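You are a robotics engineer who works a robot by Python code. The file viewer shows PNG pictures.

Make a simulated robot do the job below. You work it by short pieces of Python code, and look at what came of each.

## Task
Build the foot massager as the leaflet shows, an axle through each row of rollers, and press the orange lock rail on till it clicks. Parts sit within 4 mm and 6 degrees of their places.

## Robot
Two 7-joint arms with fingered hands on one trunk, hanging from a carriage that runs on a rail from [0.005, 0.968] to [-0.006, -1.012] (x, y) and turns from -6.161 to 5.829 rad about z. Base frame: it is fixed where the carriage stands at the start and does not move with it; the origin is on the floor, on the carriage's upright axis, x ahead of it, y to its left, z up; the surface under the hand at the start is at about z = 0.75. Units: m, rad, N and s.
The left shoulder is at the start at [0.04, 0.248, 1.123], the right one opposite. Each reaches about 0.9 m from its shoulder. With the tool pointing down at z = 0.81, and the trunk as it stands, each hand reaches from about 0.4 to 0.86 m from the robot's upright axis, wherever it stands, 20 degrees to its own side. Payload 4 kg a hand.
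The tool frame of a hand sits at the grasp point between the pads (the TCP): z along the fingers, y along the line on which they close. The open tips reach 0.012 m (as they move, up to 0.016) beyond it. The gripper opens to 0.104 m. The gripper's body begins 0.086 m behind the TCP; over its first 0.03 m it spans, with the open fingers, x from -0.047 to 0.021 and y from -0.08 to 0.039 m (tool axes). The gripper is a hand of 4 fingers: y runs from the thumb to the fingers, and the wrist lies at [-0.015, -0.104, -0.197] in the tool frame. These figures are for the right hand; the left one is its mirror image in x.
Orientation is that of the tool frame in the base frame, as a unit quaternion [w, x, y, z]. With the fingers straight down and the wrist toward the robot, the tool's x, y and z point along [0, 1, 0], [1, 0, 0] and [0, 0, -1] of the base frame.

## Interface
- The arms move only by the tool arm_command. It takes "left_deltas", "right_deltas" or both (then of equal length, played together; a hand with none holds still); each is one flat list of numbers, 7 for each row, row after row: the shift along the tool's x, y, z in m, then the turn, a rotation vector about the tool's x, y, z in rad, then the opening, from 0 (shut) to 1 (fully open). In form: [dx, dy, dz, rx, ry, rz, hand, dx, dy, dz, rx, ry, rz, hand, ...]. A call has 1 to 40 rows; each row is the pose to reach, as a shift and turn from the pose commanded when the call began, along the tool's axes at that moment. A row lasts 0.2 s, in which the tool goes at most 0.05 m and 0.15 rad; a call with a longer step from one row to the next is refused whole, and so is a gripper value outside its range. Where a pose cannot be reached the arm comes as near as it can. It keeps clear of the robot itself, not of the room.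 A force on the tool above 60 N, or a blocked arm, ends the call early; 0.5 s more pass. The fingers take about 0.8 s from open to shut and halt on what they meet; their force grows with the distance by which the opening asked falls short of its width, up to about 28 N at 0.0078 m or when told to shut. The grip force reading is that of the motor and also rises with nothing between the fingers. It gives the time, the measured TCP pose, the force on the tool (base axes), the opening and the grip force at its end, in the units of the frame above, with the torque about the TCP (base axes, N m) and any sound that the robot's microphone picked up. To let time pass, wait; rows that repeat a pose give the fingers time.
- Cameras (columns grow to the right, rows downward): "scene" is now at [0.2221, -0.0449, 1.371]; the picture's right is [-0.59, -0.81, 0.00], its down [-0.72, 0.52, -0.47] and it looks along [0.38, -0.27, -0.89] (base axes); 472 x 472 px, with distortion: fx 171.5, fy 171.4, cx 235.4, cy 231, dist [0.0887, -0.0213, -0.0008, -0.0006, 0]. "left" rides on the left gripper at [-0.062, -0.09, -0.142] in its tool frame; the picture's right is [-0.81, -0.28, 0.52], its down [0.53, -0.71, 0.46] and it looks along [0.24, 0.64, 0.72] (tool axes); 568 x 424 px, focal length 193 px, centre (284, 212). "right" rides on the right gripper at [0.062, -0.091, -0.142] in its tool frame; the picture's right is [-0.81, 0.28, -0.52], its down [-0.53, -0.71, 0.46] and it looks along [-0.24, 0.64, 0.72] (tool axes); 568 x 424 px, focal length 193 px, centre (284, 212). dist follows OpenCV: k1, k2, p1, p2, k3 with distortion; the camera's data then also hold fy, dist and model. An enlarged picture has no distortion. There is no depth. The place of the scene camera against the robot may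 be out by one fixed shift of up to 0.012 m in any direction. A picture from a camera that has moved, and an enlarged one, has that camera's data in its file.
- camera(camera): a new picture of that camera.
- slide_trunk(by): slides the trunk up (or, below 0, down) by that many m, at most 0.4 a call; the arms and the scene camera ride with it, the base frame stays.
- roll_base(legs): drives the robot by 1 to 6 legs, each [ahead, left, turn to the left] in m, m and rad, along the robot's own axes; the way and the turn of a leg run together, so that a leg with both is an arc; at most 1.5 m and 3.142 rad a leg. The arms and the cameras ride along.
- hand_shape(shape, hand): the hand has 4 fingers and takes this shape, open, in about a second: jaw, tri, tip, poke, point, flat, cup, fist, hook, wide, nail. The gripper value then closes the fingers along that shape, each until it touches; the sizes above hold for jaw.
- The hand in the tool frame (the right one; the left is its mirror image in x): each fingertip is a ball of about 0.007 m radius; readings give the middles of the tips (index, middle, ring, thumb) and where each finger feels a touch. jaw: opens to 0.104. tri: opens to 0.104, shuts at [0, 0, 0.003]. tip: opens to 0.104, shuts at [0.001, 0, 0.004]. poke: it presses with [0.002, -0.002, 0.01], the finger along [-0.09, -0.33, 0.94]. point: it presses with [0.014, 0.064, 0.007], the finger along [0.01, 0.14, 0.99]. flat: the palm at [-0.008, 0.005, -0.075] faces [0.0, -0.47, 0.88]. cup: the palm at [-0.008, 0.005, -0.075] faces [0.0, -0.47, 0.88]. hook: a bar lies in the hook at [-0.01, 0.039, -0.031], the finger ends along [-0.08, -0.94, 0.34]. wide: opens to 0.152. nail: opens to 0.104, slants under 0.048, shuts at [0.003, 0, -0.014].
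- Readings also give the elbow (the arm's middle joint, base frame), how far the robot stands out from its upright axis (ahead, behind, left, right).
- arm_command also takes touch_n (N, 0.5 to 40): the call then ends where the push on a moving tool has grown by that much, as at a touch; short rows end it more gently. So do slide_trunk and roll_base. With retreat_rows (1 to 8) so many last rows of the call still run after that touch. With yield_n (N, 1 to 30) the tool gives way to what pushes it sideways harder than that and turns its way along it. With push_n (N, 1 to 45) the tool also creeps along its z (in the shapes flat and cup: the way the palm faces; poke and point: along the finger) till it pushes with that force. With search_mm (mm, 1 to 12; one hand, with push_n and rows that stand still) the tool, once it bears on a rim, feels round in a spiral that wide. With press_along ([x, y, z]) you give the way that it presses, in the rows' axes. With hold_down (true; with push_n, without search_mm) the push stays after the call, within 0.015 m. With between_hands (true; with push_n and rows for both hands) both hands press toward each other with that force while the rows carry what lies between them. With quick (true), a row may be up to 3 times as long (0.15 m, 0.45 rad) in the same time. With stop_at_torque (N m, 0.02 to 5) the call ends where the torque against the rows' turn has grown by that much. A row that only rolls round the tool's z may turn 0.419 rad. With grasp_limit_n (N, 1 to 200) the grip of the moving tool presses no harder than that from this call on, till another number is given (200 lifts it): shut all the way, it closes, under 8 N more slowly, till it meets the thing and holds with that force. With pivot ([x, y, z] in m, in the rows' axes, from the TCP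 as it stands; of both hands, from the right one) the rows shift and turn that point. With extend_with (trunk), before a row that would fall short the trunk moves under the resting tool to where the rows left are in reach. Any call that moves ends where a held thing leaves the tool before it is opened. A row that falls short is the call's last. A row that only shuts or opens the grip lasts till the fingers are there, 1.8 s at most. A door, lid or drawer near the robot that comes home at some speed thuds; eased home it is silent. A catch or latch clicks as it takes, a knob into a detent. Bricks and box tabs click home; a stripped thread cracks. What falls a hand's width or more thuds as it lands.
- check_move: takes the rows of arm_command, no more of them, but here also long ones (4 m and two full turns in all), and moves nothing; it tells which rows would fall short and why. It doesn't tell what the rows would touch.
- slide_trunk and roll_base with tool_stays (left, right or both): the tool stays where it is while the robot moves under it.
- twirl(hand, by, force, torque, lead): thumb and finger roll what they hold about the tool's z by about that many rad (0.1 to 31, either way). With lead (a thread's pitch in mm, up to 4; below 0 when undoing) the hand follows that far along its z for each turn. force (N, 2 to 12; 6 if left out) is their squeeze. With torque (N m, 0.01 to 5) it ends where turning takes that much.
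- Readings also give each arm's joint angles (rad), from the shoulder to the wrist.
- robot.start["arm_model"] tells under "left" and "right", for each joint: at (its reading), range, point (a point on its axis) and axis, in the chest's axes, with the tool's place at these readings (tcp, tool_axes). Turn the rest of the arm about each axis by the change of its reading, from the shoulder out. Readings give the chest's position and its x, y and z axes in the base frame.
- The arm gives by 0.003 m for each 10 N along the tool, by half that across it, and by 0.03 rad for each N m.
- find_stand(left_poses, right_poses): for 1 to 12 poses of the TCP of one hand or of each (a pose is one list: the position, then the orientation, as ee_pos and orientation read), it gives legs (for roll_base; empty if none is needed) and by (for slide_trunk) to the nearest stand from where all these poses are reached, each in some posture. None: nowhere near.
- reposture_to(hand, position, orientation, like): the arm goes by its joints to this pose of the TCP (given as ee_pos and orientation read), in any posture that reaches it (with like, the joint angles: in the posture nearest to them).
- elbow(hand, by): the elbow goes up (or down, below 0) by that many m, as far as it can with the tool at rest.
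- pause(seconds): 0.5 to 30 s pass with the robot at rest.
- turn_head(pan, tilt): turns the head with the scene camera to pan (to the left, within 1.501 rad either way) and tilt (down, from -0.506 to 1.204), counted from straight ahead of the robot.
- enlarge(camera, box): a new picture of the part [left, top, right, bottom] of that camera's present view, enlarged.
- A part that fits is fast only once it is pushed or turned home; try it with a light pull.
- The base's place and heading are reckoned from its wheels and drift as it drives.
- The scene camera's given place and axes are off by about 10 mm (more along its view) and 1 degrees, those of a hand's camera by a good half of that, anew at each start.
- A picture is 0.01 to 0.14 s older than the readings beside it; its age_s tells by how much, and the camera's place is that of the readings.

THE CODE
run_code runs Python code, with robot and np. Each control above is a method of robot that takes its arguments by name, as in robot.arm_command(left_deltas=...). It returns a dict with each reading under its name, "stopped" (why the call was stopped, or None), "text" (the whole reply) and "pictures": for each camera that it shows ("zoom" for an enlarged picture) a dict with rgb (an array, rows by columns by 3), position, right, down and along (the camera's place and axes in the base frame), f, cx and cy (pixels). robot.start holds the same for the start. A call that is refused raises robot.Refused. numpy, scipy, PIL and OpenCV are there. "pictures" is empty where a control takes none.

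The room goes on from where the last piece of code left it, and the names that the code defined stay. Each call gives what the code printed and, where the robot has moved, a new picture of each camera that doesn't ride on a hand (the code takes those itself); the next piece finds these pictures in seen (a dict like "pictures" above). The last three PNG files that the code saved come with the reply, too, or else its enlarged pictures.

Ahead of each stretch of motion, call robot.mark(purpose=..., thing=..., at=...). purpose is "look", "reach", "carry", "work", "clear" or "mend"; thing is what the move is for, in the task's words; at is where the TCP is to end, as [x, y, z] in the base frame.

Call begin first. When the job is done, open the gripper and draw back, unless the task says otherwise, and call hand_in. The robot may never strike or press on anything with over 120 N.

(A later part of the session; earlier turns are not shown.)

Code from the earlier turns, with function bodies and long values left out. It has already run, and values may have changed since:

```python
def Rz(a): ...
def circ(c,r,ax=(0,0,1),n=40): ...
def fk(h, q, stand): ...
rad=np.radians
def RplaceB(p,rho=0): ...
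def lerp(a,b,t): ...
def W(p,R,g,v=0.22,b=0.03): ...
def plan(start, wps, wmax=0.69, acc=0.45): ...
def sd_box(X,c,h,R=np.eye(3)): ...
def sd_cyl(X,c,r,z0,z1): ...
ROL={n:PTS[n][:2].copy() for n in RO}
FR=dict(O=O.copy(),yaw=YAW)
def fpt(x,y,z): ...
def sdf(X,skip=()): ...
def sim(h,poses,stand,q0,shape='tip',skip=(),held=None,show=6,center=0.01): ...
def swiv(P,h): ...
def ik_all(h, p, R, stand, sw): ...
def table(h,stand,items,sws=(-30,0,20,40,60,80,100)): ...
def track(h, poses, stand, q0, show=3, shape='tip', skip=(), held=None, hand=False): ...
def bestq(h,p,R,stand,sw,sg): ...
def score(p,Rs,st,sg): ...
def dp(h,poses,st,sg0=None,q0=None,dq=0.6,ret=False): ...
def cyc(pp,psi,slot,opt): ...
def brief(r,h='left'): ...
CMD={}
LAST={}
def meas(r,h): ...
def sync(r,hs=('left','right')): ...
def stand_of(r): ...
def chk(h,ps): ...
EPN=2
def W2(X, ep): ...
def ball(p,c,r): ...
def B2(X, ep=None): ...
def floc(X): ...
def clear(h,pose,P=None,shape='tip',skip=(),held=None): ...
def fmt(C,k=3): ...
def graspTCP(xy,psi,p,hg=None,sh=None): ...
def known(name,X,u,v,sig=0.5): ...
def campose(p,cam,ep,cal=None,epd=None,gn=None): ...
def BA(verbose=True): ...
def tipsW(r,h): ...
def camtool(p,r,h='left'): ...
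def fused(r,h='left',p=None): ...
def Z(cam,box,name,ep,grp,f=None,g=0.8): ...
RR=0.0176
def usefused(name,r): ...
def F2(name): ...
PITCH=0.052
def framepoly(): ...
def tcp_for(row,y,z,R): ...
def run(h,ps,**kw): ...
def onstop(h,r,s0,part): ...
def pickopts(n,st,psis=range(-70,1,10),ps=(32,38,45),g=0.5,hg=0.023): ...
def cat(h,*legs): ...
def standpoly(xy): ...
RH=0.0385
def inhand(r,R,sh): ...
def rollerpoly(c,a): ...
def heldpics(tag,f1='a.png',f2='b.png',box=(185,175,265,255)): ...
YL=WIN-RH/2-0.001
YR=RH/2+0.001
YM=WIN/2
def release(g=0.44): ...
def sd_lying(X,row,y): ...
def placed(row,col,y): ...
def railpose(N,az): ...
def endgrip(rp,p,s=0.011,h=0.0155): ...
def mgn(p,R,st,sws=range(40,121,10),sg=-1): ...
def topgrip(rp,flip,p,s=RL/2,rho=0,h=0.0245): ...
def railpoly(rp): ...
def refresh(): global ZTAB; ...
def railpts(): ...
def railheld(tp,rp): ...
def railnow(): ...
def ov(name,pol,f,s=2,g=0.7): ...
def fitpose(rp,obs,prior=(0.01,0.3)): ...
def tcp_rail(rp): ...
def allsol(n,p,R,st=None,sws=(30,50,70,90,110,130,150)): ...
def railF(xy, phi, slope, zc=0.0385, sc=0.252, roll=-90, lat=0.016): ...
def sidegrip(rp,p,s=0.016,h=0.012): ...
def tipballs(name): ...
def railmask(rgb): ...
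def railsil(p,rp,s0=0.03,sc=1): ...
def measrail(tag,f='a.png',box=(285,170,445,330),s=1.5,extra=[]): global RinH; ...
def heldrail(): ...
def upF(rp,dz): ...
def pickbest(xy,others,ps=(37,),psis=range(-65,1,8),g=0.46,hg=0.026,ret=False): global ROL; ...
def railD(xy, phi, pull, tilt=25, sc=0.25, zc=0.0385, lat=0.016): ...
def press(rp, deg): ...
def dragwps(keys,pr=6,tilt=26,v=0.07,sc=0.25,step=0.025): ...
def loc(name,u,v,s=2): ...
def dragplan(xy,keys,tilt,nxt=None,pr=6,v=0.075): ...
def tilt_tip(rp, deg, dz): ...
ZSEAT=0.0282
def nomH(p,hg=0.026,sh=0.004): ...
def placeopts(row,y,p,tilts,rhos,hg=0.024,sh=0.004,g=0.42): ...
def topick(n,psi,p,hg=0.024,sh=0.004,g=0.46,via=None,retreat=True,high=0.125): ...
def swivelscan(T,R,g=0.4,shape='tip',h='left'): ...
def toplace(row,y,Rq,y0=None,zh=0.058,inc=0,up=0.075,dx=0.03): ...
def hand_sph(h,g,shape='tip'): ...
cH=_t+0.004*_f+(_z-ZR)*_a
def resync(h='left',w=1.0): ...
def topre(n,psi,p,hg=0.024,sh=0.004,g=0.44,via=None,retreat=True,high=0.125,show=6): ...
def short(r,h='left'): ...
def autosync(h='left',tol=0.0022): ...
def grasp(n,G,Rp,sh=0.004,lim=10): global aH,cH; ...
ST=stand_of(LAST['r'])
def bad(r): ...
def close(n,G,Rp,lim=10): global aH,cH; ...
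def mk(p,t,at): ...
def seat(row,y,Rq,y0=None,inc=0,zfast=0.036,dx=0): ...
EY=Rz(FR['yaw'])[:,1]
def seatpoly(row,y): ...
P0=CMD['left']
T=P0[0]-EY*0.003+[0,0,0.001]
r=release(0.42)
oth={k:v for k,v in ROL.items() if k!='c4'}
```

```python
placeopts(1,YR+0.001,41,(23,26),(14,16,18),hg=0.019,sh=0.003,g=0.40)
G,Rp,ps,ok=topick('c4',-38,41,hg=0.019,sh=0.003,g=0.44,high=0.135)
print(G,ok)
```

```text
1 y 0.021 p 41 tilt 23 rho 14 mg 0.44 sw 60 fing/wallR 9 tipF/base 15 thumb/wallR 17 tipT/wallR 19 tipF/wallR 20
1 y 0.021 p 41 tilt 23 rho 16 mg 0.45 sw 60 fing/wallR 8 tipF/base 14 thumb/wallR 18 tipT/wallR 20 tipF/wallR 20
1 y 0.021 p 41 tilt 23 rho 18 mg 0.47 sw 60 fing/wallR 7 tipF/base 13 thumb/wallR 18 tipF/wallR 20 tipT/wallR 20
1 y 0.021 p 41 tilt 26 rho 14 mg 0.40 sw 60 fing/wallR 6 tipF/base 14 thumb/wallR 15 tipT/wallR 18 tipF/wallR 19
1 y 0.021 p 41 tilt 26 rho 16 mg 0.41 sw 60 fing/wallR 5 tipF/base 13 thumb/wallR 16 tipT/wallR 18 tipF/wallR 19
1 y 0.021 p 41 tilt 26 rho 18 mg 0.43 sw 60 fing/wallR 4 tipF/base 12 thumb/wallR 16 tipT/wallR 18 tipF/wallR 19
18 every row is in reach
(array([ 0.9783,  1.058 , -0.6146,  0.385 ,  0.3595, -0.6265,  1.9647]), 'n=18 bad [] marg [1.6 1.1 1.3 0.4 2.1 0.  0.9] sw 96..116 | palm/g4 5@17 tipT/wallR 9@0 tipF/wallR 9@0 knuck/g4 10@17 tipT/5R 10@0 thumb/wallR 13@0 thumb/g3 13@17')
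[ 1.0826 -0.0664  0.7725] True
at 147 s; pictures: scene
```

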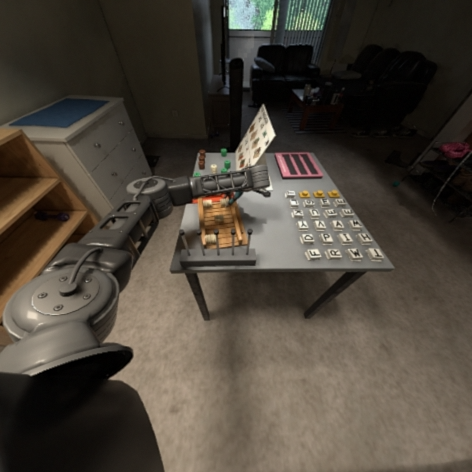

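```python
G,Rp,ps,ok=topick('c4',-36,41,hg=0.0205,sh=0.003,g=0.44,high=0.135)
if ok:
    mk('reach','cream roller',G); r=run('left',ps); short(r); print(bad(r))
    Z('left',[265,190,385,300],'lc4',EPN,'lc4'); ov('lc4',standpoly(ROL['c4'])+tipballs('lc4'),'a.png',1.2)
    Z('scene',[195,190,255,250],'s5',EPN,'s5'); ov('s5',seatpoly(5,YR)+seatpoly(5,YL)+framepoly(),'b.png',2)
```

```text
18 every row is in reach
(array([ 1.0036,  1.0465, -0.6387,  0.3717,  0.3248, -0.6523,  2.0141]), 'n=18 bad [] marg [1.6 1.1 1.3 0.3 2.2 0.  0.9] sw 96..116 | palm/g4 8@17 knuck/g4 9@17 tipT/wallR 9@0 tipF/wallR 9@0 tipT/5R 11@0 thumb/g3 12@17 upper/ax1 12@17')
  off: pos [-0.7 -1.5 -0.4] rot [-0.07 -0.06 -0.12]
  t 151.3 stop None F [0.2, 0.1, 0.1] w 0.0461 gf 0.0 q [1.072, 1.103, -1.002, 0.412, 0.546, -0.644, 2.119] elb [0.5596, 0.0467, 0.9526] []
False
at 151 s; pictures: scene, a.png, b.png
```

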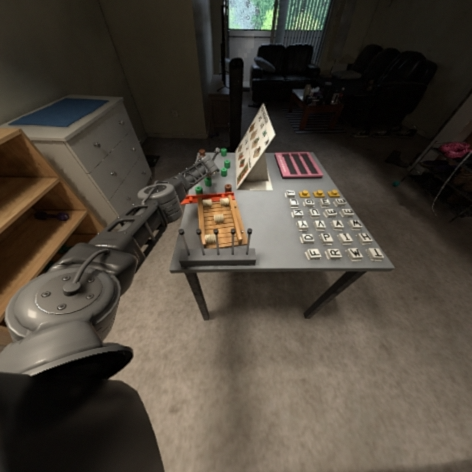

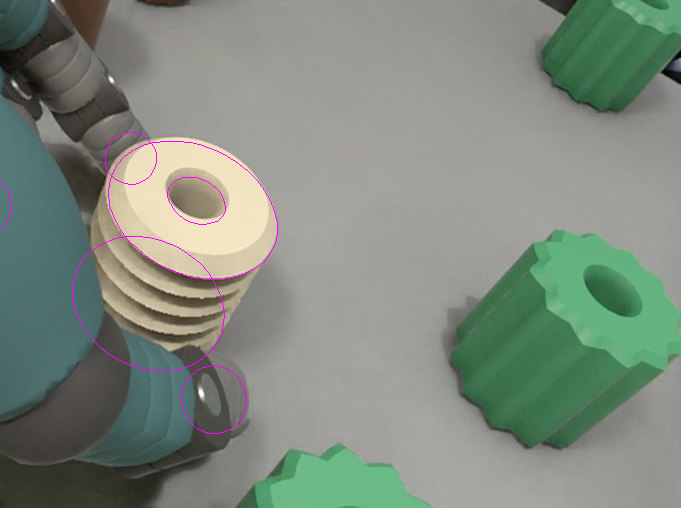

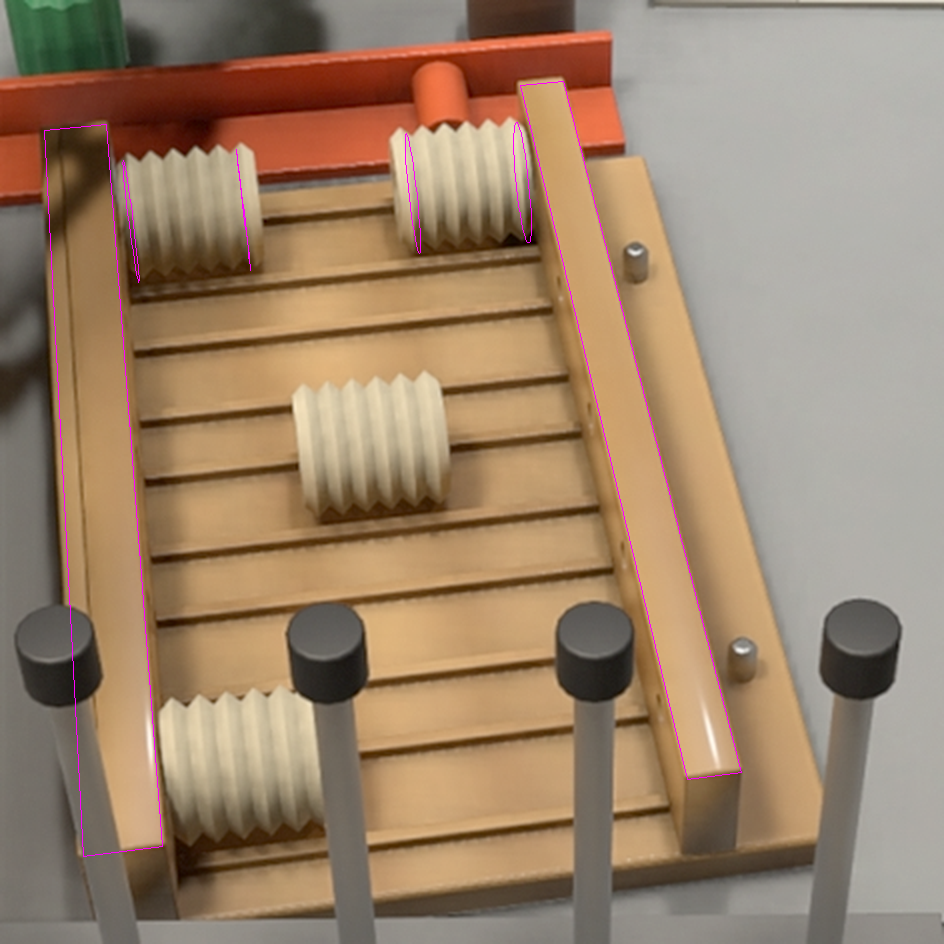

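```python
r=close('c4',G,Rp)
inc=15; Rq=RplaceB(26,15); dy=RR*np.sin(rad(inc))
ps,ok=toplace(1,YR+dy,Rq,y0=YR+0.004+dy,zh=0.064,inc=inc,up=0.08,dx=0.04)
print(ok)
```

```text
off: pos [-0.9 -1.6 -0.6] rot [-0.07 -0.07  0.12]
  t 152.4 stop None F [0.6, -0.4, 0.1] w 0.0315 gf 7.3 q [1.072, 1.103, -1.004, 0.414, 0.546, -0.646, 2.121] elb [0.5596, 0.0467, 0.9526] ['left_touch: [[-0.0014, 0.0175, 0.0047], -, -, [-0.0007, -0.0175, 0.0042]]']
cH [-0.0005 -0.0009  0.0068] sh 0.0029032457196321087
18 every row is in reach
(array([-0.4813,  2.1107,  0.2726,  1.9847,  1.6247, -1.6263,  1.6674]), 'n=18 bad [6] marg [0.7 0.4 1.3 0.5 1.2 0.3 0.9] sw 58..98 | held/wallR 15@17 knuck/g4 17@0 palm/g4 21@0 curl/g4 26@0 held/g3 27@0 tipF/wallR 30@17 thumb/g3 32@0')
True
at 152 s; pictures: scene
```

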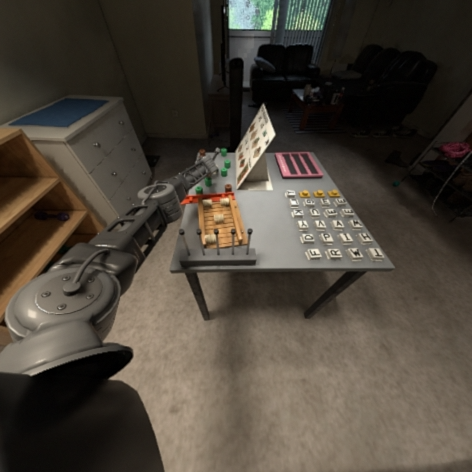

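```python
r=LAST['r']; print(np.degrees(swiv(fk('left',r['left_joint angles'],stand_of(r))[2],'left')))
for rho in (15,20,24):
    Rq_=RplaceB(26,rho); print('rho',rho); swivelscan(tcp_for(1,YR+dy,0.031,Rq_),Rq_); print(fmt(clear('left',(tcp_for(1,YR+dy,0.031,Rq_),Rq_,0.4)),5))
```

```text
98.9721029338146
rho 15
  sw 30 [-0.5  2.5 -0.   2.   1.9 -1.2  1.6] [0.48 0.01 1.24] wrist/ax5 41
  sw 40 [-0.5  2.4  0.1  2.   1.8 -1.3  1.7] [0.5  0.04 1.21] wrist/ax5 41
  sw 50 [-0.5  2.2  0.2  2.   1.7 -1.5  1.7] [0.53 0.06 1.18] wrist/ax5 41
  sw 60 [-0.6  2.1  0.3  2.   1.6 -1.6  1.7] [0.54 0.08 1.14] wrist/ax5 41
  sw 70 [-0.8  1.9  0.6  2.   1.5 -1.7  1.7] [0.56 0.09 1.1 ] wrist/ax5 41
  sw 80 [-1.1  1.8  1.   2.   1.3 -1.9  1.7] [0.56 0.1  1.05] wrist/ax5 41 fore/ax4 58
fing/wallR 4 tipF/base 13 thumb/wallR 13 tipT/wallR 17 tipF/wallR 17
rho 20
  sw 30 [-0.5  2.5 -0.   1.9  2.  -1.2  1.5] [0.48 0.01 1.23] wrist/ax5 53
  sw 40 [-0.5  2.4  0.1  1.9  1.9 -1.3  1.6] [0.51 0.04 1.21] wrist/ax5 53
  sw 50 [-0.5  2.2  0.2  1.9  1.7 -1.4  1.6] [0.53 0.06 1.18] wrist/ax5 53
  sw 60 [-0.6  2.1  0.3  1.9  1.6 -1.6  1.6] [0.54 0.08 1.14] wrist/ax5 53
  sw 70 [-0.7  1.9  0.5  1.9  1.5 -1.7  1.6] [0.56 0.1  1.1 ] wrist/ax5 53
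  sw 80 [-1.1  1.8  0.9  1.9  1.4 -1.8  1.6] [0.56 0.11 1.05] wrist/ax5 53
  sw 90 [ 1.4  1.4 -1.5  1.9  1.3 -2.   1.6] [0.56 0.11 1.01] wrist/ax5 53
fing/wallR 1 tipF/base 10 thumb/wallR 15 curl/wallR 17 tipT/wallR 17
rho 24
  sw 30 [-0.5  2.5 -0.1  1.9  2.  -1.2  1.4] [0.48 0.02 1.23] 
  sw 40 [-0.5  2.4  0.   1.9  1.9 -1.3  1.5] [0.51 0.04 1.2 ] 
  sw 50 [-0.5  2.2  0.1  1.9  1.8 -1.4  1.5] [0.53 0.07 1.17] 
  sw 60 [-0.6  2.1  0.3  1.9  1.7 -1.5  1.6] [0.54 0.09 1.14] 
  sw 70 [-0.7  1.9  0.5  1.9  1.6 -1.7  1.6] [0.56 0.1  1.1 ] 
  sw 80 [-1.   1.8  0.9  1.9  1.5 -1.8  1.6] [0.56 0.11 1.05] 
  sw 90 [ 1.4  1.4 -1.5  1.9  1.4 -2.   1.5] [0.56 0.12 1.01] 
fing/wallR -1 tipF/base 8 curl/wallR 15 thumb/wallR 16 tipF/table 16
at 152 s; pictures: none, as the robot has not moved
```

```python
mk('carry','cream roller',tcp_for(1,YR,ZSEAT,Rq))
r=run('left',ps); short(r); print(bad(r)); heldpics('1R',box=(195,195,265,265))
```

```text
off: pos [-0.1 -1.8 -2.5] rot [-0.02  0.04  0.22]
  t 157.1 stop None F [0.3, 0.3, -0.5] w 0.0277 gf 10.5 q [2.056, 1.33, -2.093, 1.983, 1.368, -1.96, 1.648] elb [0.5639, 0.1107, 1.0539] ['left_touch: [[-0.0014, 0.0164, 0.0033], -, -, [-0.0025, -0.0183, 0.0038]]']
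False
roller at [-0.1044  0.027   0.0615]
at 157 s; pictures: scene, a.png, b.png
```

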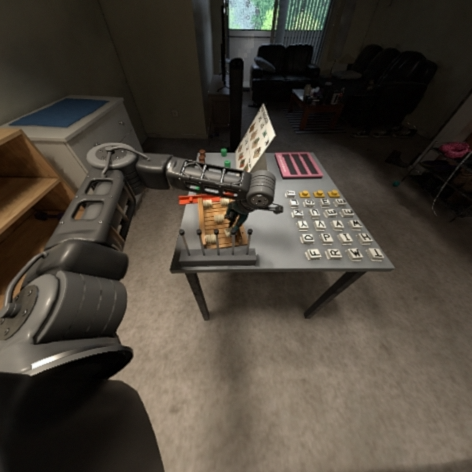

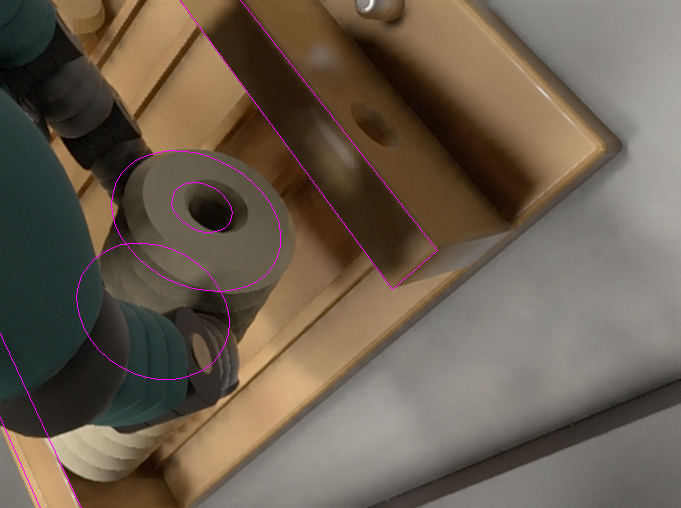

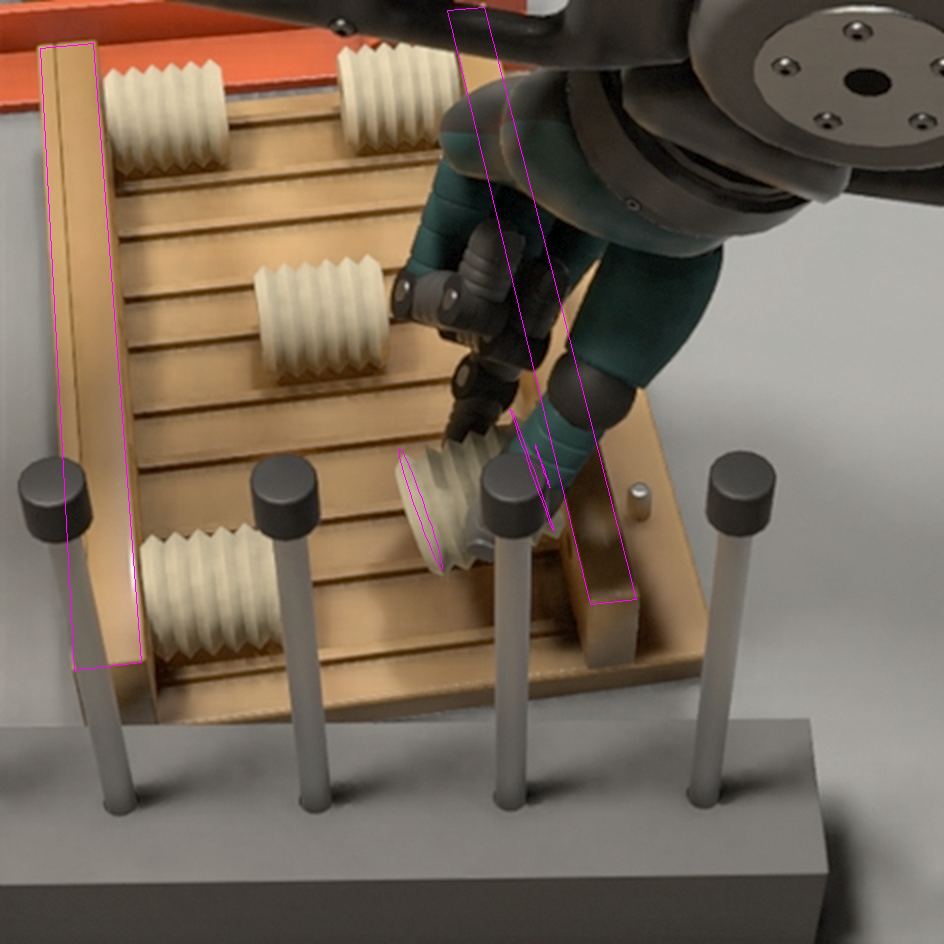

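```python
resync(w=0.8)
def seat(row,y,Rq,y0=None,inc=0,zfast=0.036,dx=0,tn=2.5,zend=0.0255):
    dy=RR*np.sin(rad(inc)); dz=0.0165*np.sin(rad(abs(inc))); ex_=Rz(FR['yaw'])[:,0]*dx
    T1=tcp_for(row,(y if y0 is None else y0)+dy,zfast+dz,Rq)+ex_; T2=tcp_for(row,y+dy*0.5,zend+dz*0.5,Rq)+ex_
    ps=plan(CMD['left'],[W(T1,Rq,0,0.025,0.002),W(T2,Rq,0,0.011)],acc=0.15)
    c=chk('left',ps)
    if not c.startswith('every'): print(c); raise Exception('no reach')
    print(fmt(clear('left',(T2+[0,0,0.002],Rq,0.29)),5))
    r=run('left',ps,touch_n=tn); x,R,L=fused(r); c=floc(x+R@cH); print('seat',c,r['left_wrist_force'],r['stopped'] and r['stopped'][:30],'q',r['left_joint angles'],[l for l in r['text'].split('\n') if l.startswith('left_touch')])
    return r,c[2]<0.032+dz
r,ok=seat(1,YR+0.001,Rq,y0=YR+0.003,inc=11); print(ok)
Z('scene',[205,222,250,255],'s1',EPN,'s1'); ov('s1',seatpoly(1,YR)+seatpoly(1,YL)+framepoly(),'a.png',2)
Z('left',[265,190,385,300],'l1',EPN,'l1'); ov('l1',seatpoly(1,YR)+framepoly(),'b.png',1.2)
```

```text
fing/wallR 2 thumb/wallR 10 tipF/base 12 tipT/wallR 15 tipF/wallR 15
  off: pos [ 0.2 -0.2  3.3] rot [-0.02  0.2   0.26]
seat [-0.1039  0.0227  0.0304] [-0.5, -0.7, 0.9] stopped in row 11 (left hand): q [1.986, 1.312, -2.107, 1.967, 1.34, -1.892, 1.674] ['left_touch: [[0.0004, 0.0175, 0.0049], -, -, [0.0, -0.0173, 0.004]]']
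True
at 160 s; pictures: scene, a.png, b.png
```

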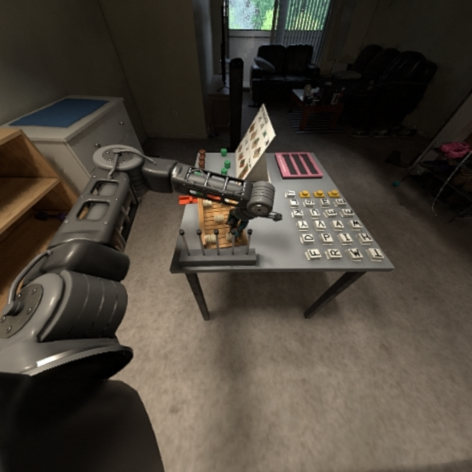

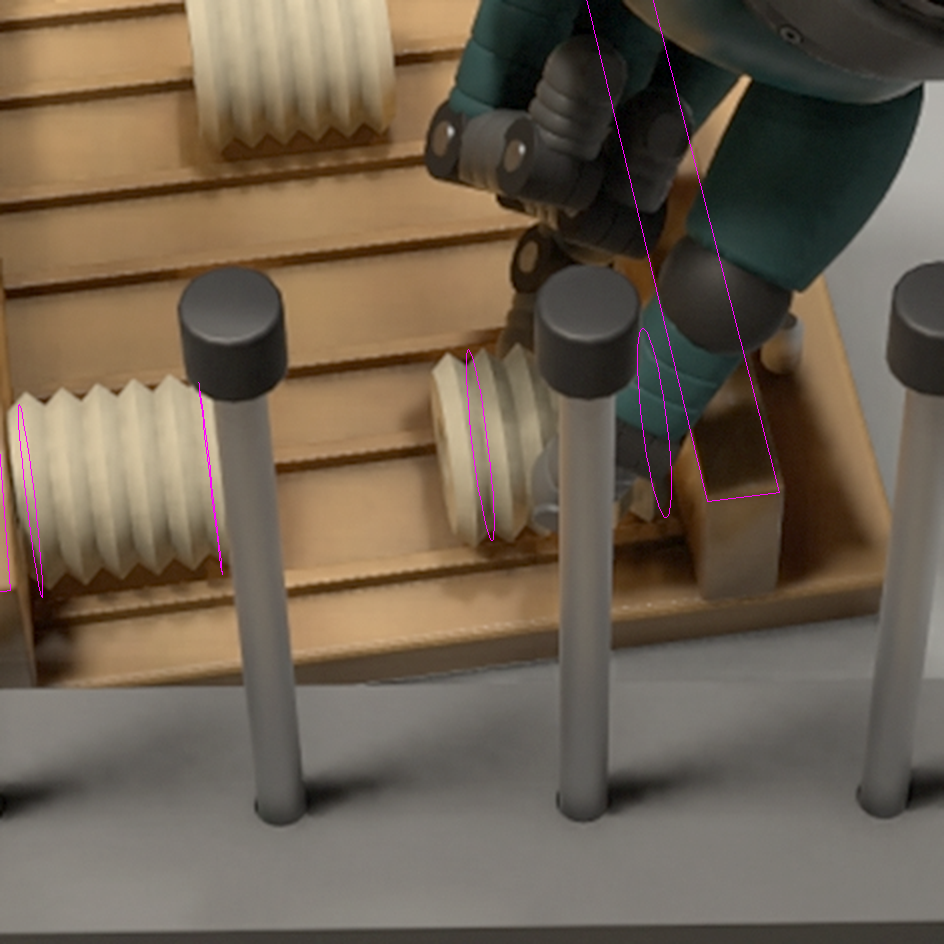

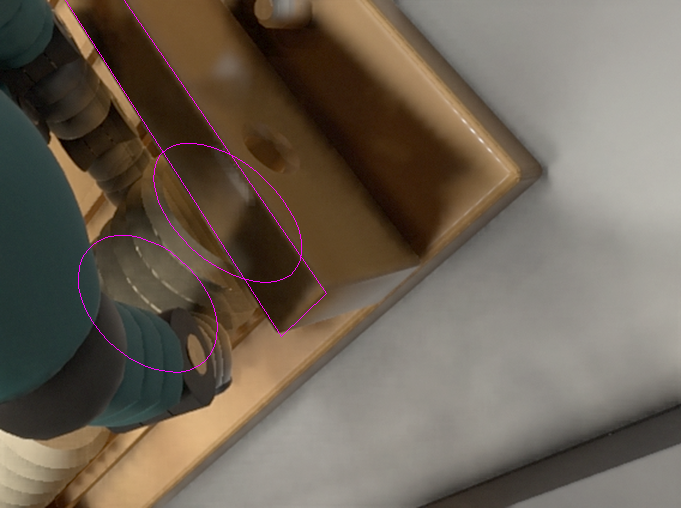

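```python
P0=CMD['left']; T=P0[0]-EY*0.0032+[0,0,0.0005]
r=run('left',[(P0[0]*0.5+T*0.5,P0[1],0),(T,P0[1],0)],touch_n=2); short(r)
r=release(0.41); short(r)
Z('scene',[205,222,250,255],'s1',EPN,'s1'); ov('s1',seatpoly(1,YR)+seatpoly(1,YL)+framepoly(),'a.png',2)
```

```text
off: pos [-0.6 -1.2 -0.4] rot [-0.    0.16  0.42]
  t 160.8 stop None F [0.1, 1.6, 0.2] w 0.0273 gf 10.3 q [1.983, 1.3, -2.105, 1.958, 1.344, -1.888, 1.676] elb [0.567, 0.1022, 1.0492] ['left_touch: [[0.0, 0.0173, 0.0053], -, -, [0.0001, -0.0177, 0.0043]]']
  off: pos [-1.  -0.7 -0.5] rot [-0.18  0.    0.32]
  t 162.2 stop None F [-0.6, 1.4, 1.3] w 0.0457 gf 0.0 q [1.983, 1.302, -2.105, 1.96, 1.344, -1.888, 1.679] elb [0.567, 0.1022, 1.0492] ['left_touch: [[-0.008, 0.0408, -0.0237], -, -, -]']
at 162 s; pictures: scene, a.png
```

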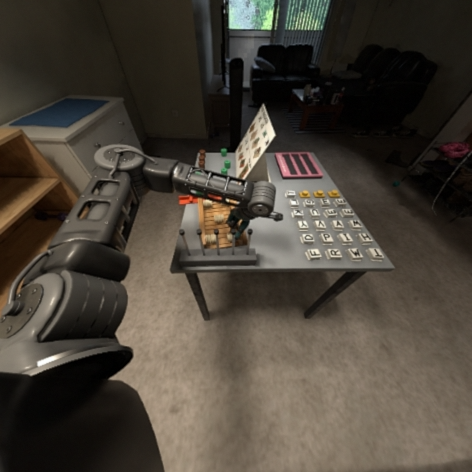

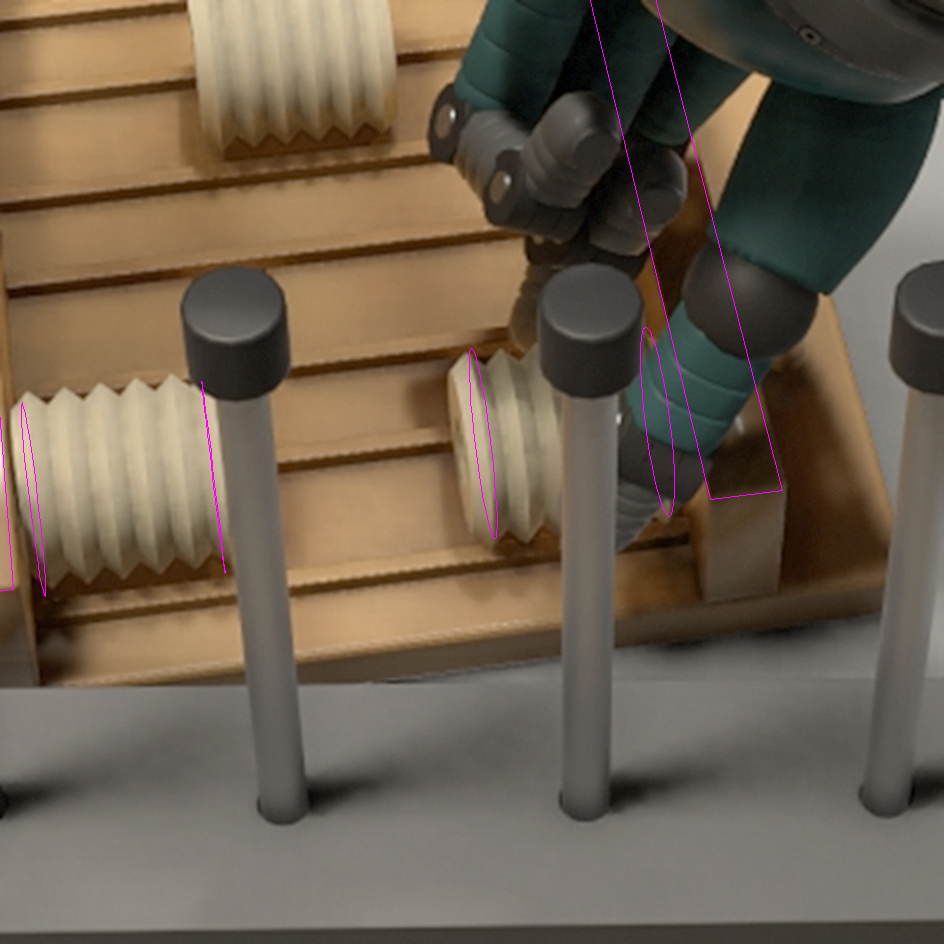

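```python
placed(1,'R',0.0215); autosync()
R_=dict(ROL)
for n in ('g5','g4','g3'):
    R_.pop(n)
    for p in (30,35,40,45,50):
        print(n,p,pickbest(ROL[n],dict(R_),ps=(p,),psis=range(-70,11,10),g=0.44,hg=0.021))
print()
placeopts(1,YM,35,(35,),(12,16,20),hg=0.021,sh=0.003,g=0.37)
placeopts(1,YM,42,(42,),(12,16,20),hg=0.021,sh=0.003,g=0.37)
placeopts(5,YM,35,(35,),(0,8),hg=0.021,sh=0.003,g=0.37)
placeopts(5,YM,42,(42,),(0,8),hg=0.021,sh=0.003,g=0.37)
placeopts(2,YL,42,(42,35),(0,6,12),hg=0.021,sh=0.003,g=0.37)
placeopts(2,YR+0.001,42,(28,),(0,6,12),hg=0.021,sh=0.003,g=0.37)
placeopts(4,YL,42,(42,35),(0,),hg=0.021,sh=0.003,g=0.37)
placeopts(4,YR+0.001,42,(28,),(0,),hg=0.021,sh=0.003,g=0.37)
```

```text
g5 30 (np.float64(0.004584161289131909), -70, 30, 'thumb/g6 5 fing/g4 6')
g5 35 (np.float64(0.008475335048836043), -60, 35, 'thumb/g6 8 fing/g4 11')
g5 40 (np.float64(0.011179418546485458), -60, 40, 'fing/g4 11 thumb/g6 14')
g5 45 (np.float64(0.011996255972311937), -60, 45, 'fing/g4 12 curl/g4 17')
g5 50 (np.float64(0.013001614188879521), -60, 50, 'fing/g4 13 curl/g4 17')
g4 30 (0.03, -70, 30, 'flange/rail 55 wrist/rail 59')
g4 35 (0.03, -70, 35, '')
g4 40 (0.03, -70, 40, '')
g4 45 (0.03, -70, 45, '')
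g4 50 (0.03, -70, 50, '')
g3 30 (np.float64(0.02678890506392622), -50, 30, 'flange/g6 27 wrist/g6 28')
g3 35 (0.03, -70, 35, 'wrist/g6 35 flange/g6 37')
g3 40 (0.03, -70, 40, 'tipF/g2 46 flange/g6 48')
g3 45 (0.03, -70, 45, 'tipF/g2 46 fing/g2 49')
g3 50 (0.03, -70, 50, 'tipF/g2 46 fing/g2 48')

1 y 0.061 p 35 tilt 35 rho 12 mg -1.00 sw 0 thumb/1R 9 flange/ax5 9 tipF/base 11 tipT/1R 11 fing/1R 12
1 y 0.061 p 35 tilt 35 rho 16 mg -1.00 sw 0 thumb/1R 9 tipF/base 9 tipT/1R 11 fing/1R 12 tipF/1R 13
1 y 0.061 p 35 tilt 35 rho 20 mg 0.37 sw 50 tipF/base 7 thumb/1R 9 tipT/1R 11 fing/1R 12 tipF/1R 13
1 y 0.061 p 42 tilt 42 rho 12 mg -1.00 sw 0 flange/ax5 8 thumb/1R 8 fing/1R 11 tipF/base 11 tipT/1R 11
1 y 0.061 p 42 tilt 42 rho 16 mg -1.00 sw 0 thumb/1R 8 tipF/base 9 fing/1R 11 tipT/1R 11 tipF/1R 13
1 y 0.061 p 42 tilt 42 rho 20 mg 0.34 sw 50 tipF/base 7 thumb/1R 8 fing/1R 11 knuck/wallR 11 tipT/1R 11
5 y 0.061 p 35 tilt 35 rho 0 mg 0.43 sw 50 thumb/5R 9 tipT/5R 11 fing/5R 12 tipF/5R 13 tipF/rail 17
5 y 0.061 p 35 tilt 35 rho 8 mg 0.42 sw 50 thumb/5R 9 tipT/5R 11 fing/5R 12 tipF/5R 13 tipF/base 13
5 y 0.061 p 42 tilt 42 rho 0 mg 0.33 sw 40 thumb/5R 7 fing/5R 11 tipT/5R 11 tipF/5R 13 curl/5R 15
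5 y 0.061 p 42 tilt 42 rho 8 mg 0.33 sw 40 thumb/5R 7 fing/5R 11 tipT/5R 11 tipF/5R 13 tipF/base 13
2 y 0.102 p 42 tilt 42 rho 0 mg -1.00 sw 0 wrist/ax5 -5 thumb/1L 0 fing/3M 1 tipT/1L 3 tipF/3M 13
2 y 0.102 p 42 tilt 42 rho 6 mg -1.00 sw 0 fing/3M -1 thumb/1L 3 tipT/1L 5 tipF/3M 13 curl/3M 13
2 y 0.102 p 42 tilt 42 rho 12 mg 0.37 sw 50 fing/3M -5 tipT/1L 6 thumb/1L 7 curl/3M 9 tipF/base 11
2 y 0.102 p 42 tilt 35 rho 0 mg -1.00 sw 0 thumb/1L 2 tipT/1L 4 fing/3M 5 wrist/ax5 8 wrist/ax4 10
2 y 0.102 p 42 tilt 35 rho 6 mg 0.42 sw 50 fing/3M 3 tipT/1L 5 thumb/1L 6 tipF/wallL 13 tipT/wallL 14
2 y 0.102 p 42 tilt 35 rho 12 mg 0.42 sw 50 fing/3M -2 tipT/1L 7 thumb/1L 9 tipF/wallL 13 tipF/base 14
2 y 0.021 p 42 tilt 28 rho 0 mg 0.34 sw 50 thumb/1R 4 tipT/1R 5 fing/wallR 8 thumb/wallR 9 tipF/3M 14
2 y 0.021 p 42 tilt 28 rho 6 mg 0.35 sw 50 tipT/1R 6 fing/wallR 7 thumb/1R 8 thumb/wallR 11 tipF/3M 14
2 y 0.021 p 42 tilt 28 rho 12 mg 0.38 sw 60 fing/wallR 6 tipT/1R 8 thumb/1R 12 thumb/wallR 12 tipF/3M 14
4 y 0.102 p 42 tilt 42 rho 0 mg 0.37 sw 50 fing/5L -2 tipF/5L 0 thumb/3M 3 tipT/3M 14 tipF/wallL 16
4 y 0.102 p 42 tilt 35 rho 0 mg 0.47 sw 50 fing/5L 0 tipF/5L 1 thumb/3M 8 tipF/wallL 13 tipT/wallL 14
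4 y 0.021 p 42 tilt 28 rho 0 mg 0.41 sw 50 tipF/5R 1 fing/5R 3 fing/wallR 8 thumb/wallR 9 tipT/wallR 16
at 162 s; pictures: none, as the robot has not moved
```

```python
G,Rp,ps,ok=topick('g5',-58,38,hg=0.021,sh=0.003,g=0.44,high=0.135)
if ok:
    mk('reach','green roller',G); r=run('left',ps); short(r); print(bad(r))
    Z('left',[265,190,385,300],'lg5',EPN,'lg5'); ov('lg5',standpoly(ROL['g5'])+tipballs('lg5'),'a.png',1.2)
    Z('scene',[195,190,255,250],'s5',EPN,'s5'); ov('s5',seatpoly(1,YR)+seatpoly(1,YL)+framepoly(),'b.png',2)
```

```text
18 every row is in reach
(array([ 2.2603,  1.9272, -2.3496,  1.4256,  0.5341, -0.5839,  2.1255]), 'n=18 bad [] marg [0.3 0.5 0.  0.5 1.5 0.  0.9] sw 80..113 | fing/wallR 7@0 tipF/1R 10@0 tipF/wallR 11@0 fing/g4 12@17 thumb/g6 12@17 tipT/1R 13@0 curl/g6 14@16')
  off: pos [-1.1 -0.4  0. ] rot [-0.08  0.03  0.33]
  t 166.3 stop None F [-0.2, 0.5, -0.5] w 0.0452 gf 0.0 q [2.405, 1.986, -2.402, 1.435, 0.517, -0.628, 2.033] elb [0.4923, 0.2543, 0.9222] []
False
at 166 s; pictures: scene, a.png, b.png
```

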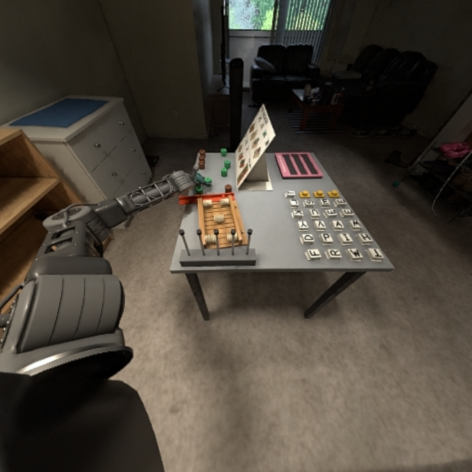

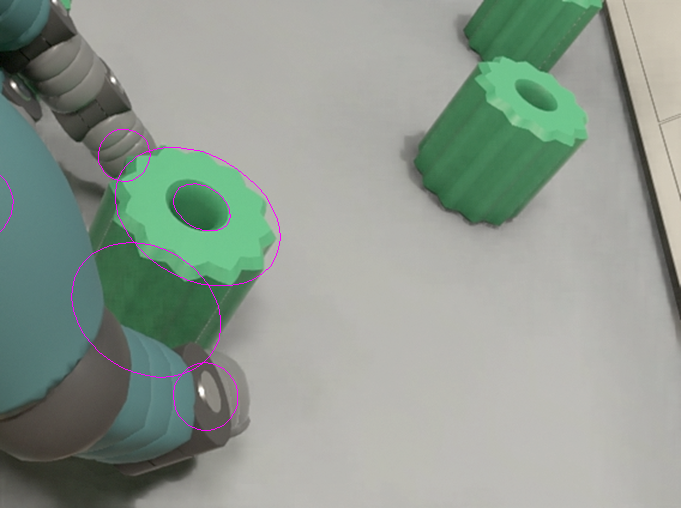

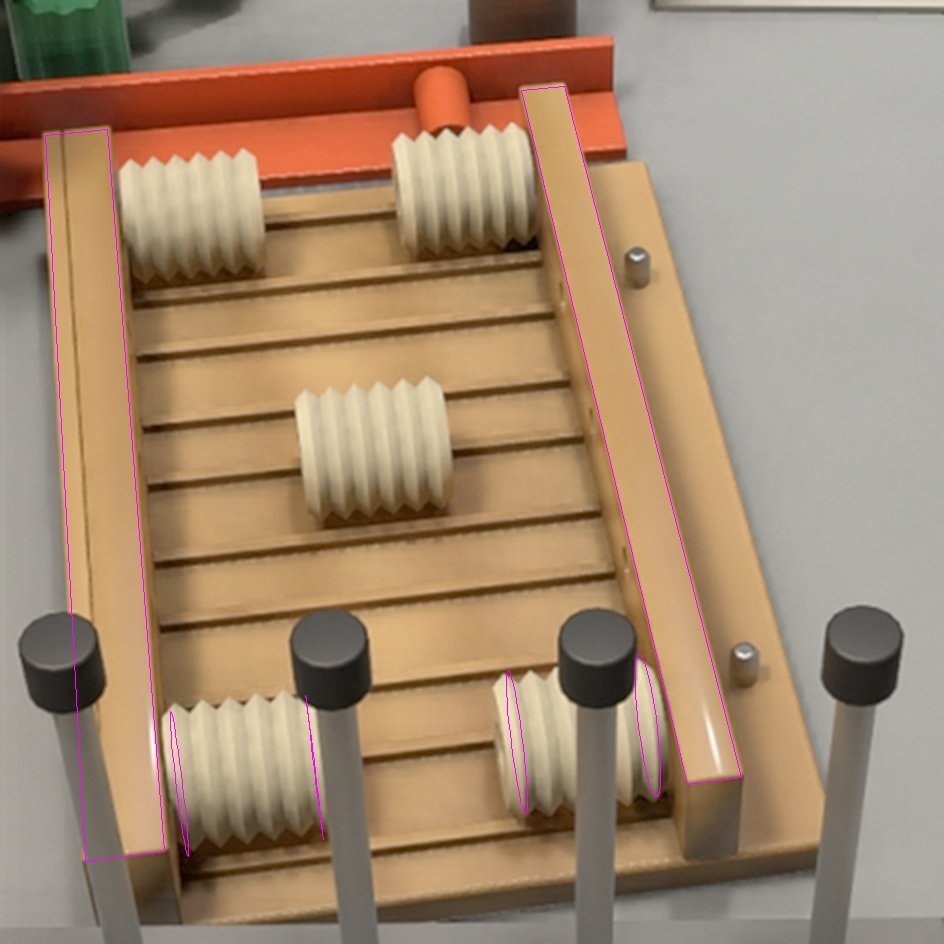

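```python
r=close('g5',G,Rp)
Rq=RplaceB(38,20); ps,ok=toplace(1,YM,Rq,zh=0.069,up=0.08,dx=0.04)
if ok:
    mk('carry','green roller',tcp_for(1,YM,ZSEAT,Rq))
    r=run('left',ps); short(r); print(bad(r)); heldpics('1M',box=(200,205,255,260))
```

```text
off: pos [-0.4 -0.7 -0. ] rot [-0.08  0.03  0.33]
  t 167.8 stop None F [-0.2, 0.6, -0.2] w 0.0287 gf 9.8 q [2.405, 1.986, -2.402, 1.435, 0.518, -0.63, 2.033] elb [0.4923, 0.2543, 0.9222] ['left_touch: [[0.0004, 0.0174, 0.0039], -, -, [-0.0009, -0.0185, 0.003]]']
cH [ 0.0009 -0.0005  0.0073] sh 0.002140160790706877
18 every row is in reach
(array([-0.5665,  2.0546,  0.3515,  1.9433,  1.6394, -1.7953,  1.4975]), 'n=18 bad [14] marg [0.4 0.5 0.1 0.6 1.2 0.  1. ] sw 62..104 | held/1R 9@17 held/1L 10@17 curl/g6 16@0 tipF/1R 23@17 tipT/1R 27@17 fing/1R 28@17 thumb/g6 28@0')
  off: pos [-0.5 -0.1 -1. ] rot [0.27 0.27 0.24]
  t 172.3 stop None F [0.6, -0.3, 0.1] w 0.0297 gf 10.2 q [2.255, 1.269, -2.361, 1.937, 1.491, -1.998, 1.499] elb [0.5583, 0.1032, 1.0759] ['left_touch: [[0.0008, 0.0173, 0.0031], -, -, [0.0004, -0.0181, 0.0036]]']
False
roller at [-0.1045  0.0613  0.068 ]
at 172 s; pictures: scene, a.png, b.png
```

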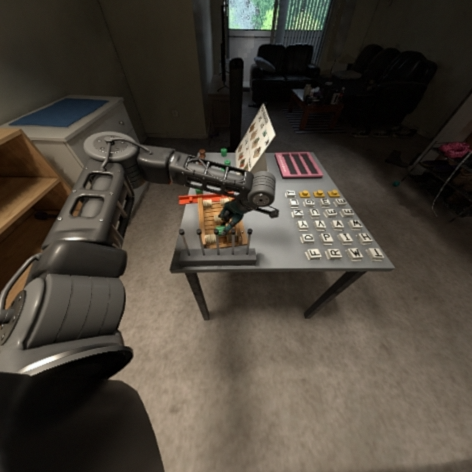

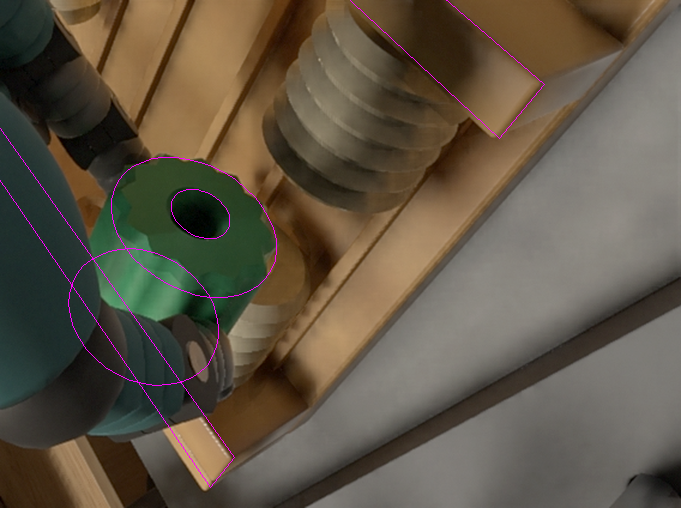

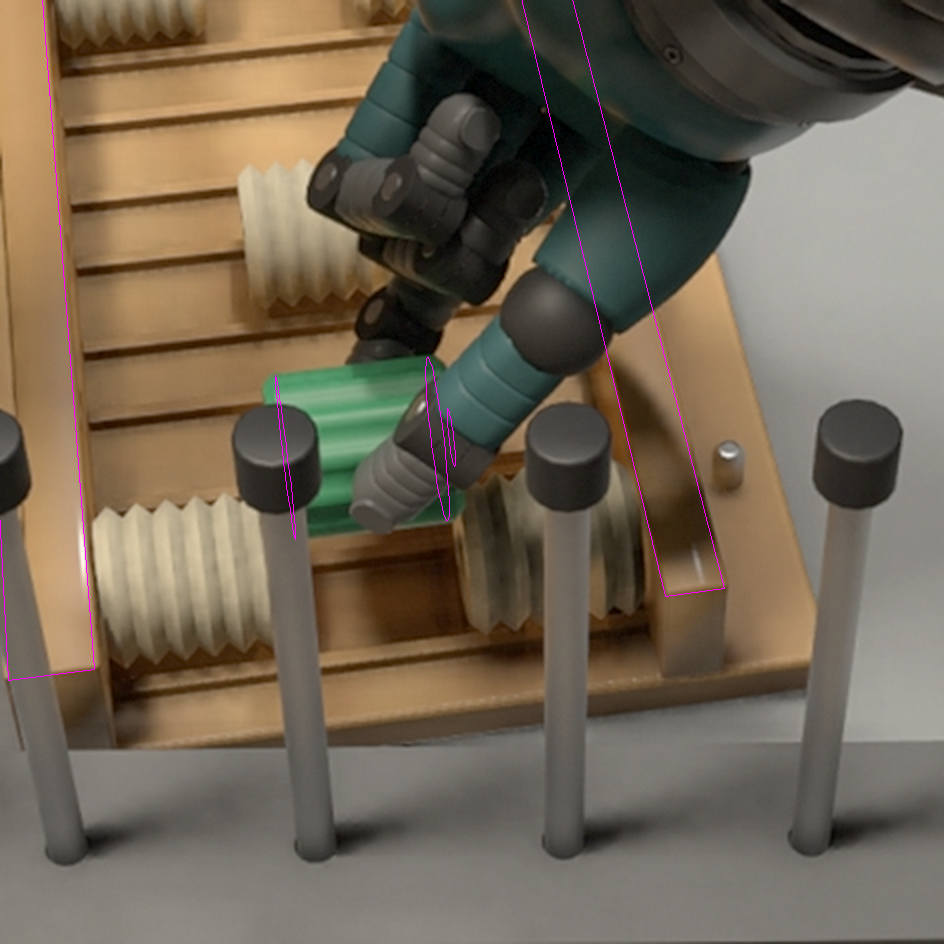

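```python
r,ok=seat(1,0.061,Rq); print(ok)
Z('scene',[205,222,250,255],'s1',EPN,'s1'); ov('s1',seatpoly(1,YM)+framepoly(),'a.png',2)
```

```text
thumb/1R 5 fing/1R 7 tipF/base 8 tipT/1R 10 tipF/1R 11
  off: pos [ 0.1 -0.3  0.8] rot [0.07 0.24 0.27]
seat [-0.104   0.0607  0.0264] [0.2, 0.7, 2.1] None q [2.115, 1.267, -2.318, 1.923, 1.442, -1.927, 1.527] ['left_touch: [[0.0012, 0.0163, 0.0029], -, -, [0.0001, -0.018, 0.0028]]']
True
at 175 s; pictures: scene, a.png
```

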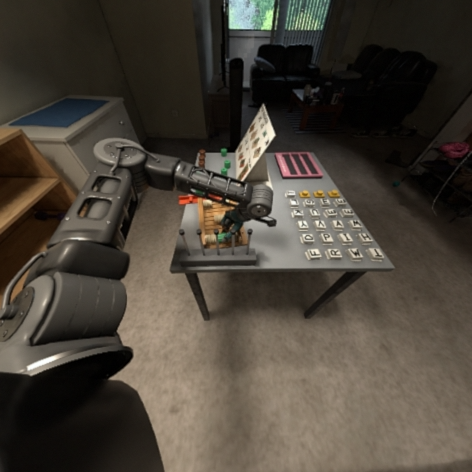

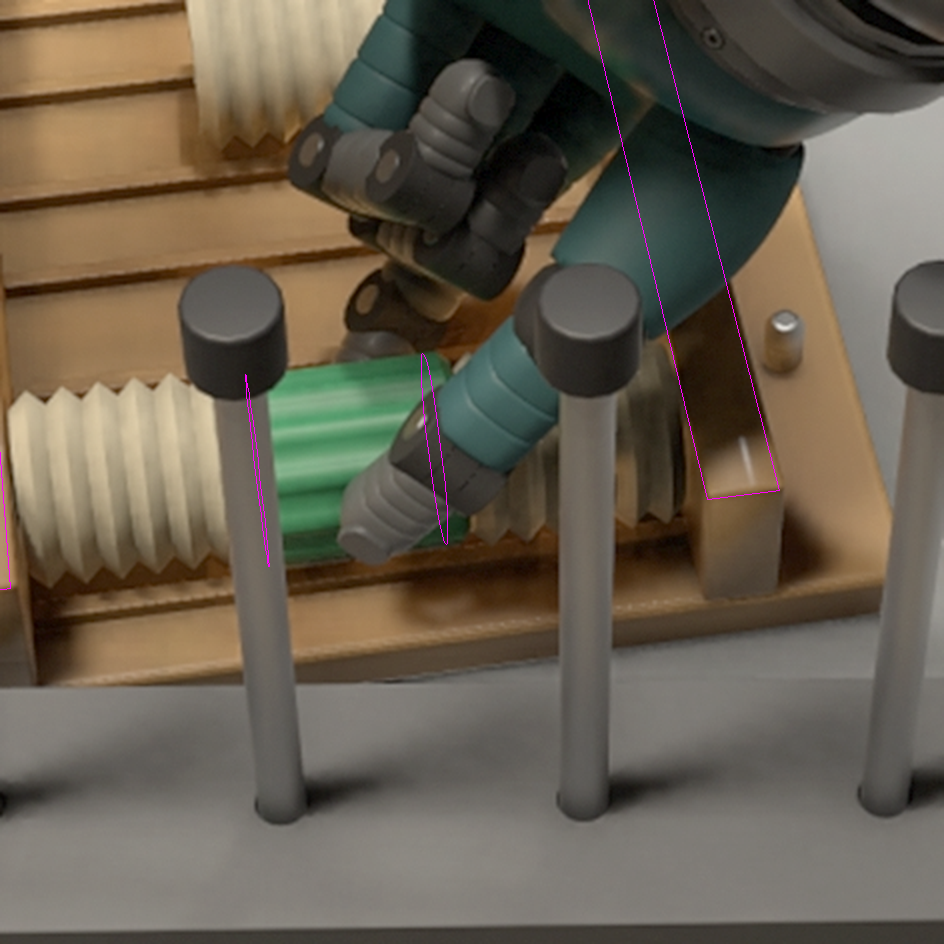

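```python
r=release(0.41); placed(1,'M',0.061); autosync()
for psi in (-55,-45,-35,-25):
    G,Rp=graspTCP(ROL['g4'],psi,36,0.021,0.003); print(psi,mgn(G,Rp,ST)[:2],fmt(clear('left',(G,Rp,0.44),skip=['g4','table']),3))
G,Rp,ps,ok=topick('g4',-40,36,hg=0.021,sh=0.003,g=0.44,high=0.135)
```

```text
off: pos [-0.6  0.3  1. ] rot [0.11 0.23 0.35]
-55 (np.float64(0.759970414601485), 120) flange/rail 45 thumb/g6 51 wrist/rail 55
-45 (np.float64(0.796205729139615), 120) flange/g6 39 flange/rail 40 thumb/g6 43
-35 (np.float64(0.8341609491900694), 120) flange/g6 26 palm/g6 29 flange/rail 37
-25 (-1, 0) palm/g6 17 flange/g6 20 thumb/g6 34
20 every row is in reach
(array([ 1.2021,  1.709 , -1.6752,  1.2853,  0.4409, -0.6388,  2.8114]), 'n=20 bad [4] marg [0.5 0.5 0.1 0.5 1.4 0.  0.2] sw 66..83 | tipF/1M 7@0 tipT/1M 10@0 tipF/1R 13@0 tipT/1R 15@0 fing/1M 16@0 fing/1R 16@0 thumb/1M 18@0')
at 177 s; pictures: scene
```

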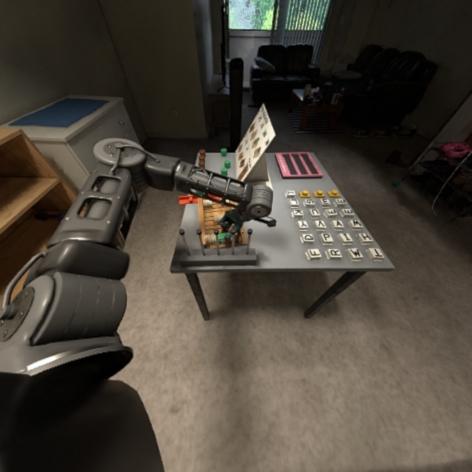

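```python
G,Rp,ps,ok=topick('g4',-44,36,hg=0.021,sh=0.003,g=0.44,high=0.135)
if ok:
    mk('reach','green roller',G); r=run('left',ps); short(r); print(bad(r))
    Z('left',[265,190,385,300],'lg4',EPN,'lg4'); ov('lg4',standpoly(ROL['g4'])+tipballs('lg4'),'a.png',1.2)
    Z('scene',[195,190,255,250],'s5',EPN,'s5'); ov('s5',seatpoly(1,YM)+seatpoly(5,YM)+framepoly(),'b.png',2)
```

```text
20 every row is in reach
(array([ 1.2593,  1.726 , -1.7324,  1.2725,  0.4374, -0.5498,  2.7683]), 'n=20 bad [4] marg [0.5 0.5 0.1 0.5 1.4 0.  0.2] sw 66..83 | tipF/1M 7@0 tipT/1M 10@0 tipF/1R 13@0 tipT/1R 15@0 fing/1M 16@0 fing/1R 16@0 thumb/1M 18@0')
  off: pos [0.8 0.1 0.8] rot [-0.26 -0.29  0.05]
  t 180.9 stop None F [0.2, 0.2, -0.2] w 0.0452 gf 0.1 q [2.615, 2.012, -2.482, 1.276, 0.358, -0.712, 2.143] elb [0.4949, 0.2346, 0.9005] []
False
at 181 s; pictures: scene, a.png, b.png
```

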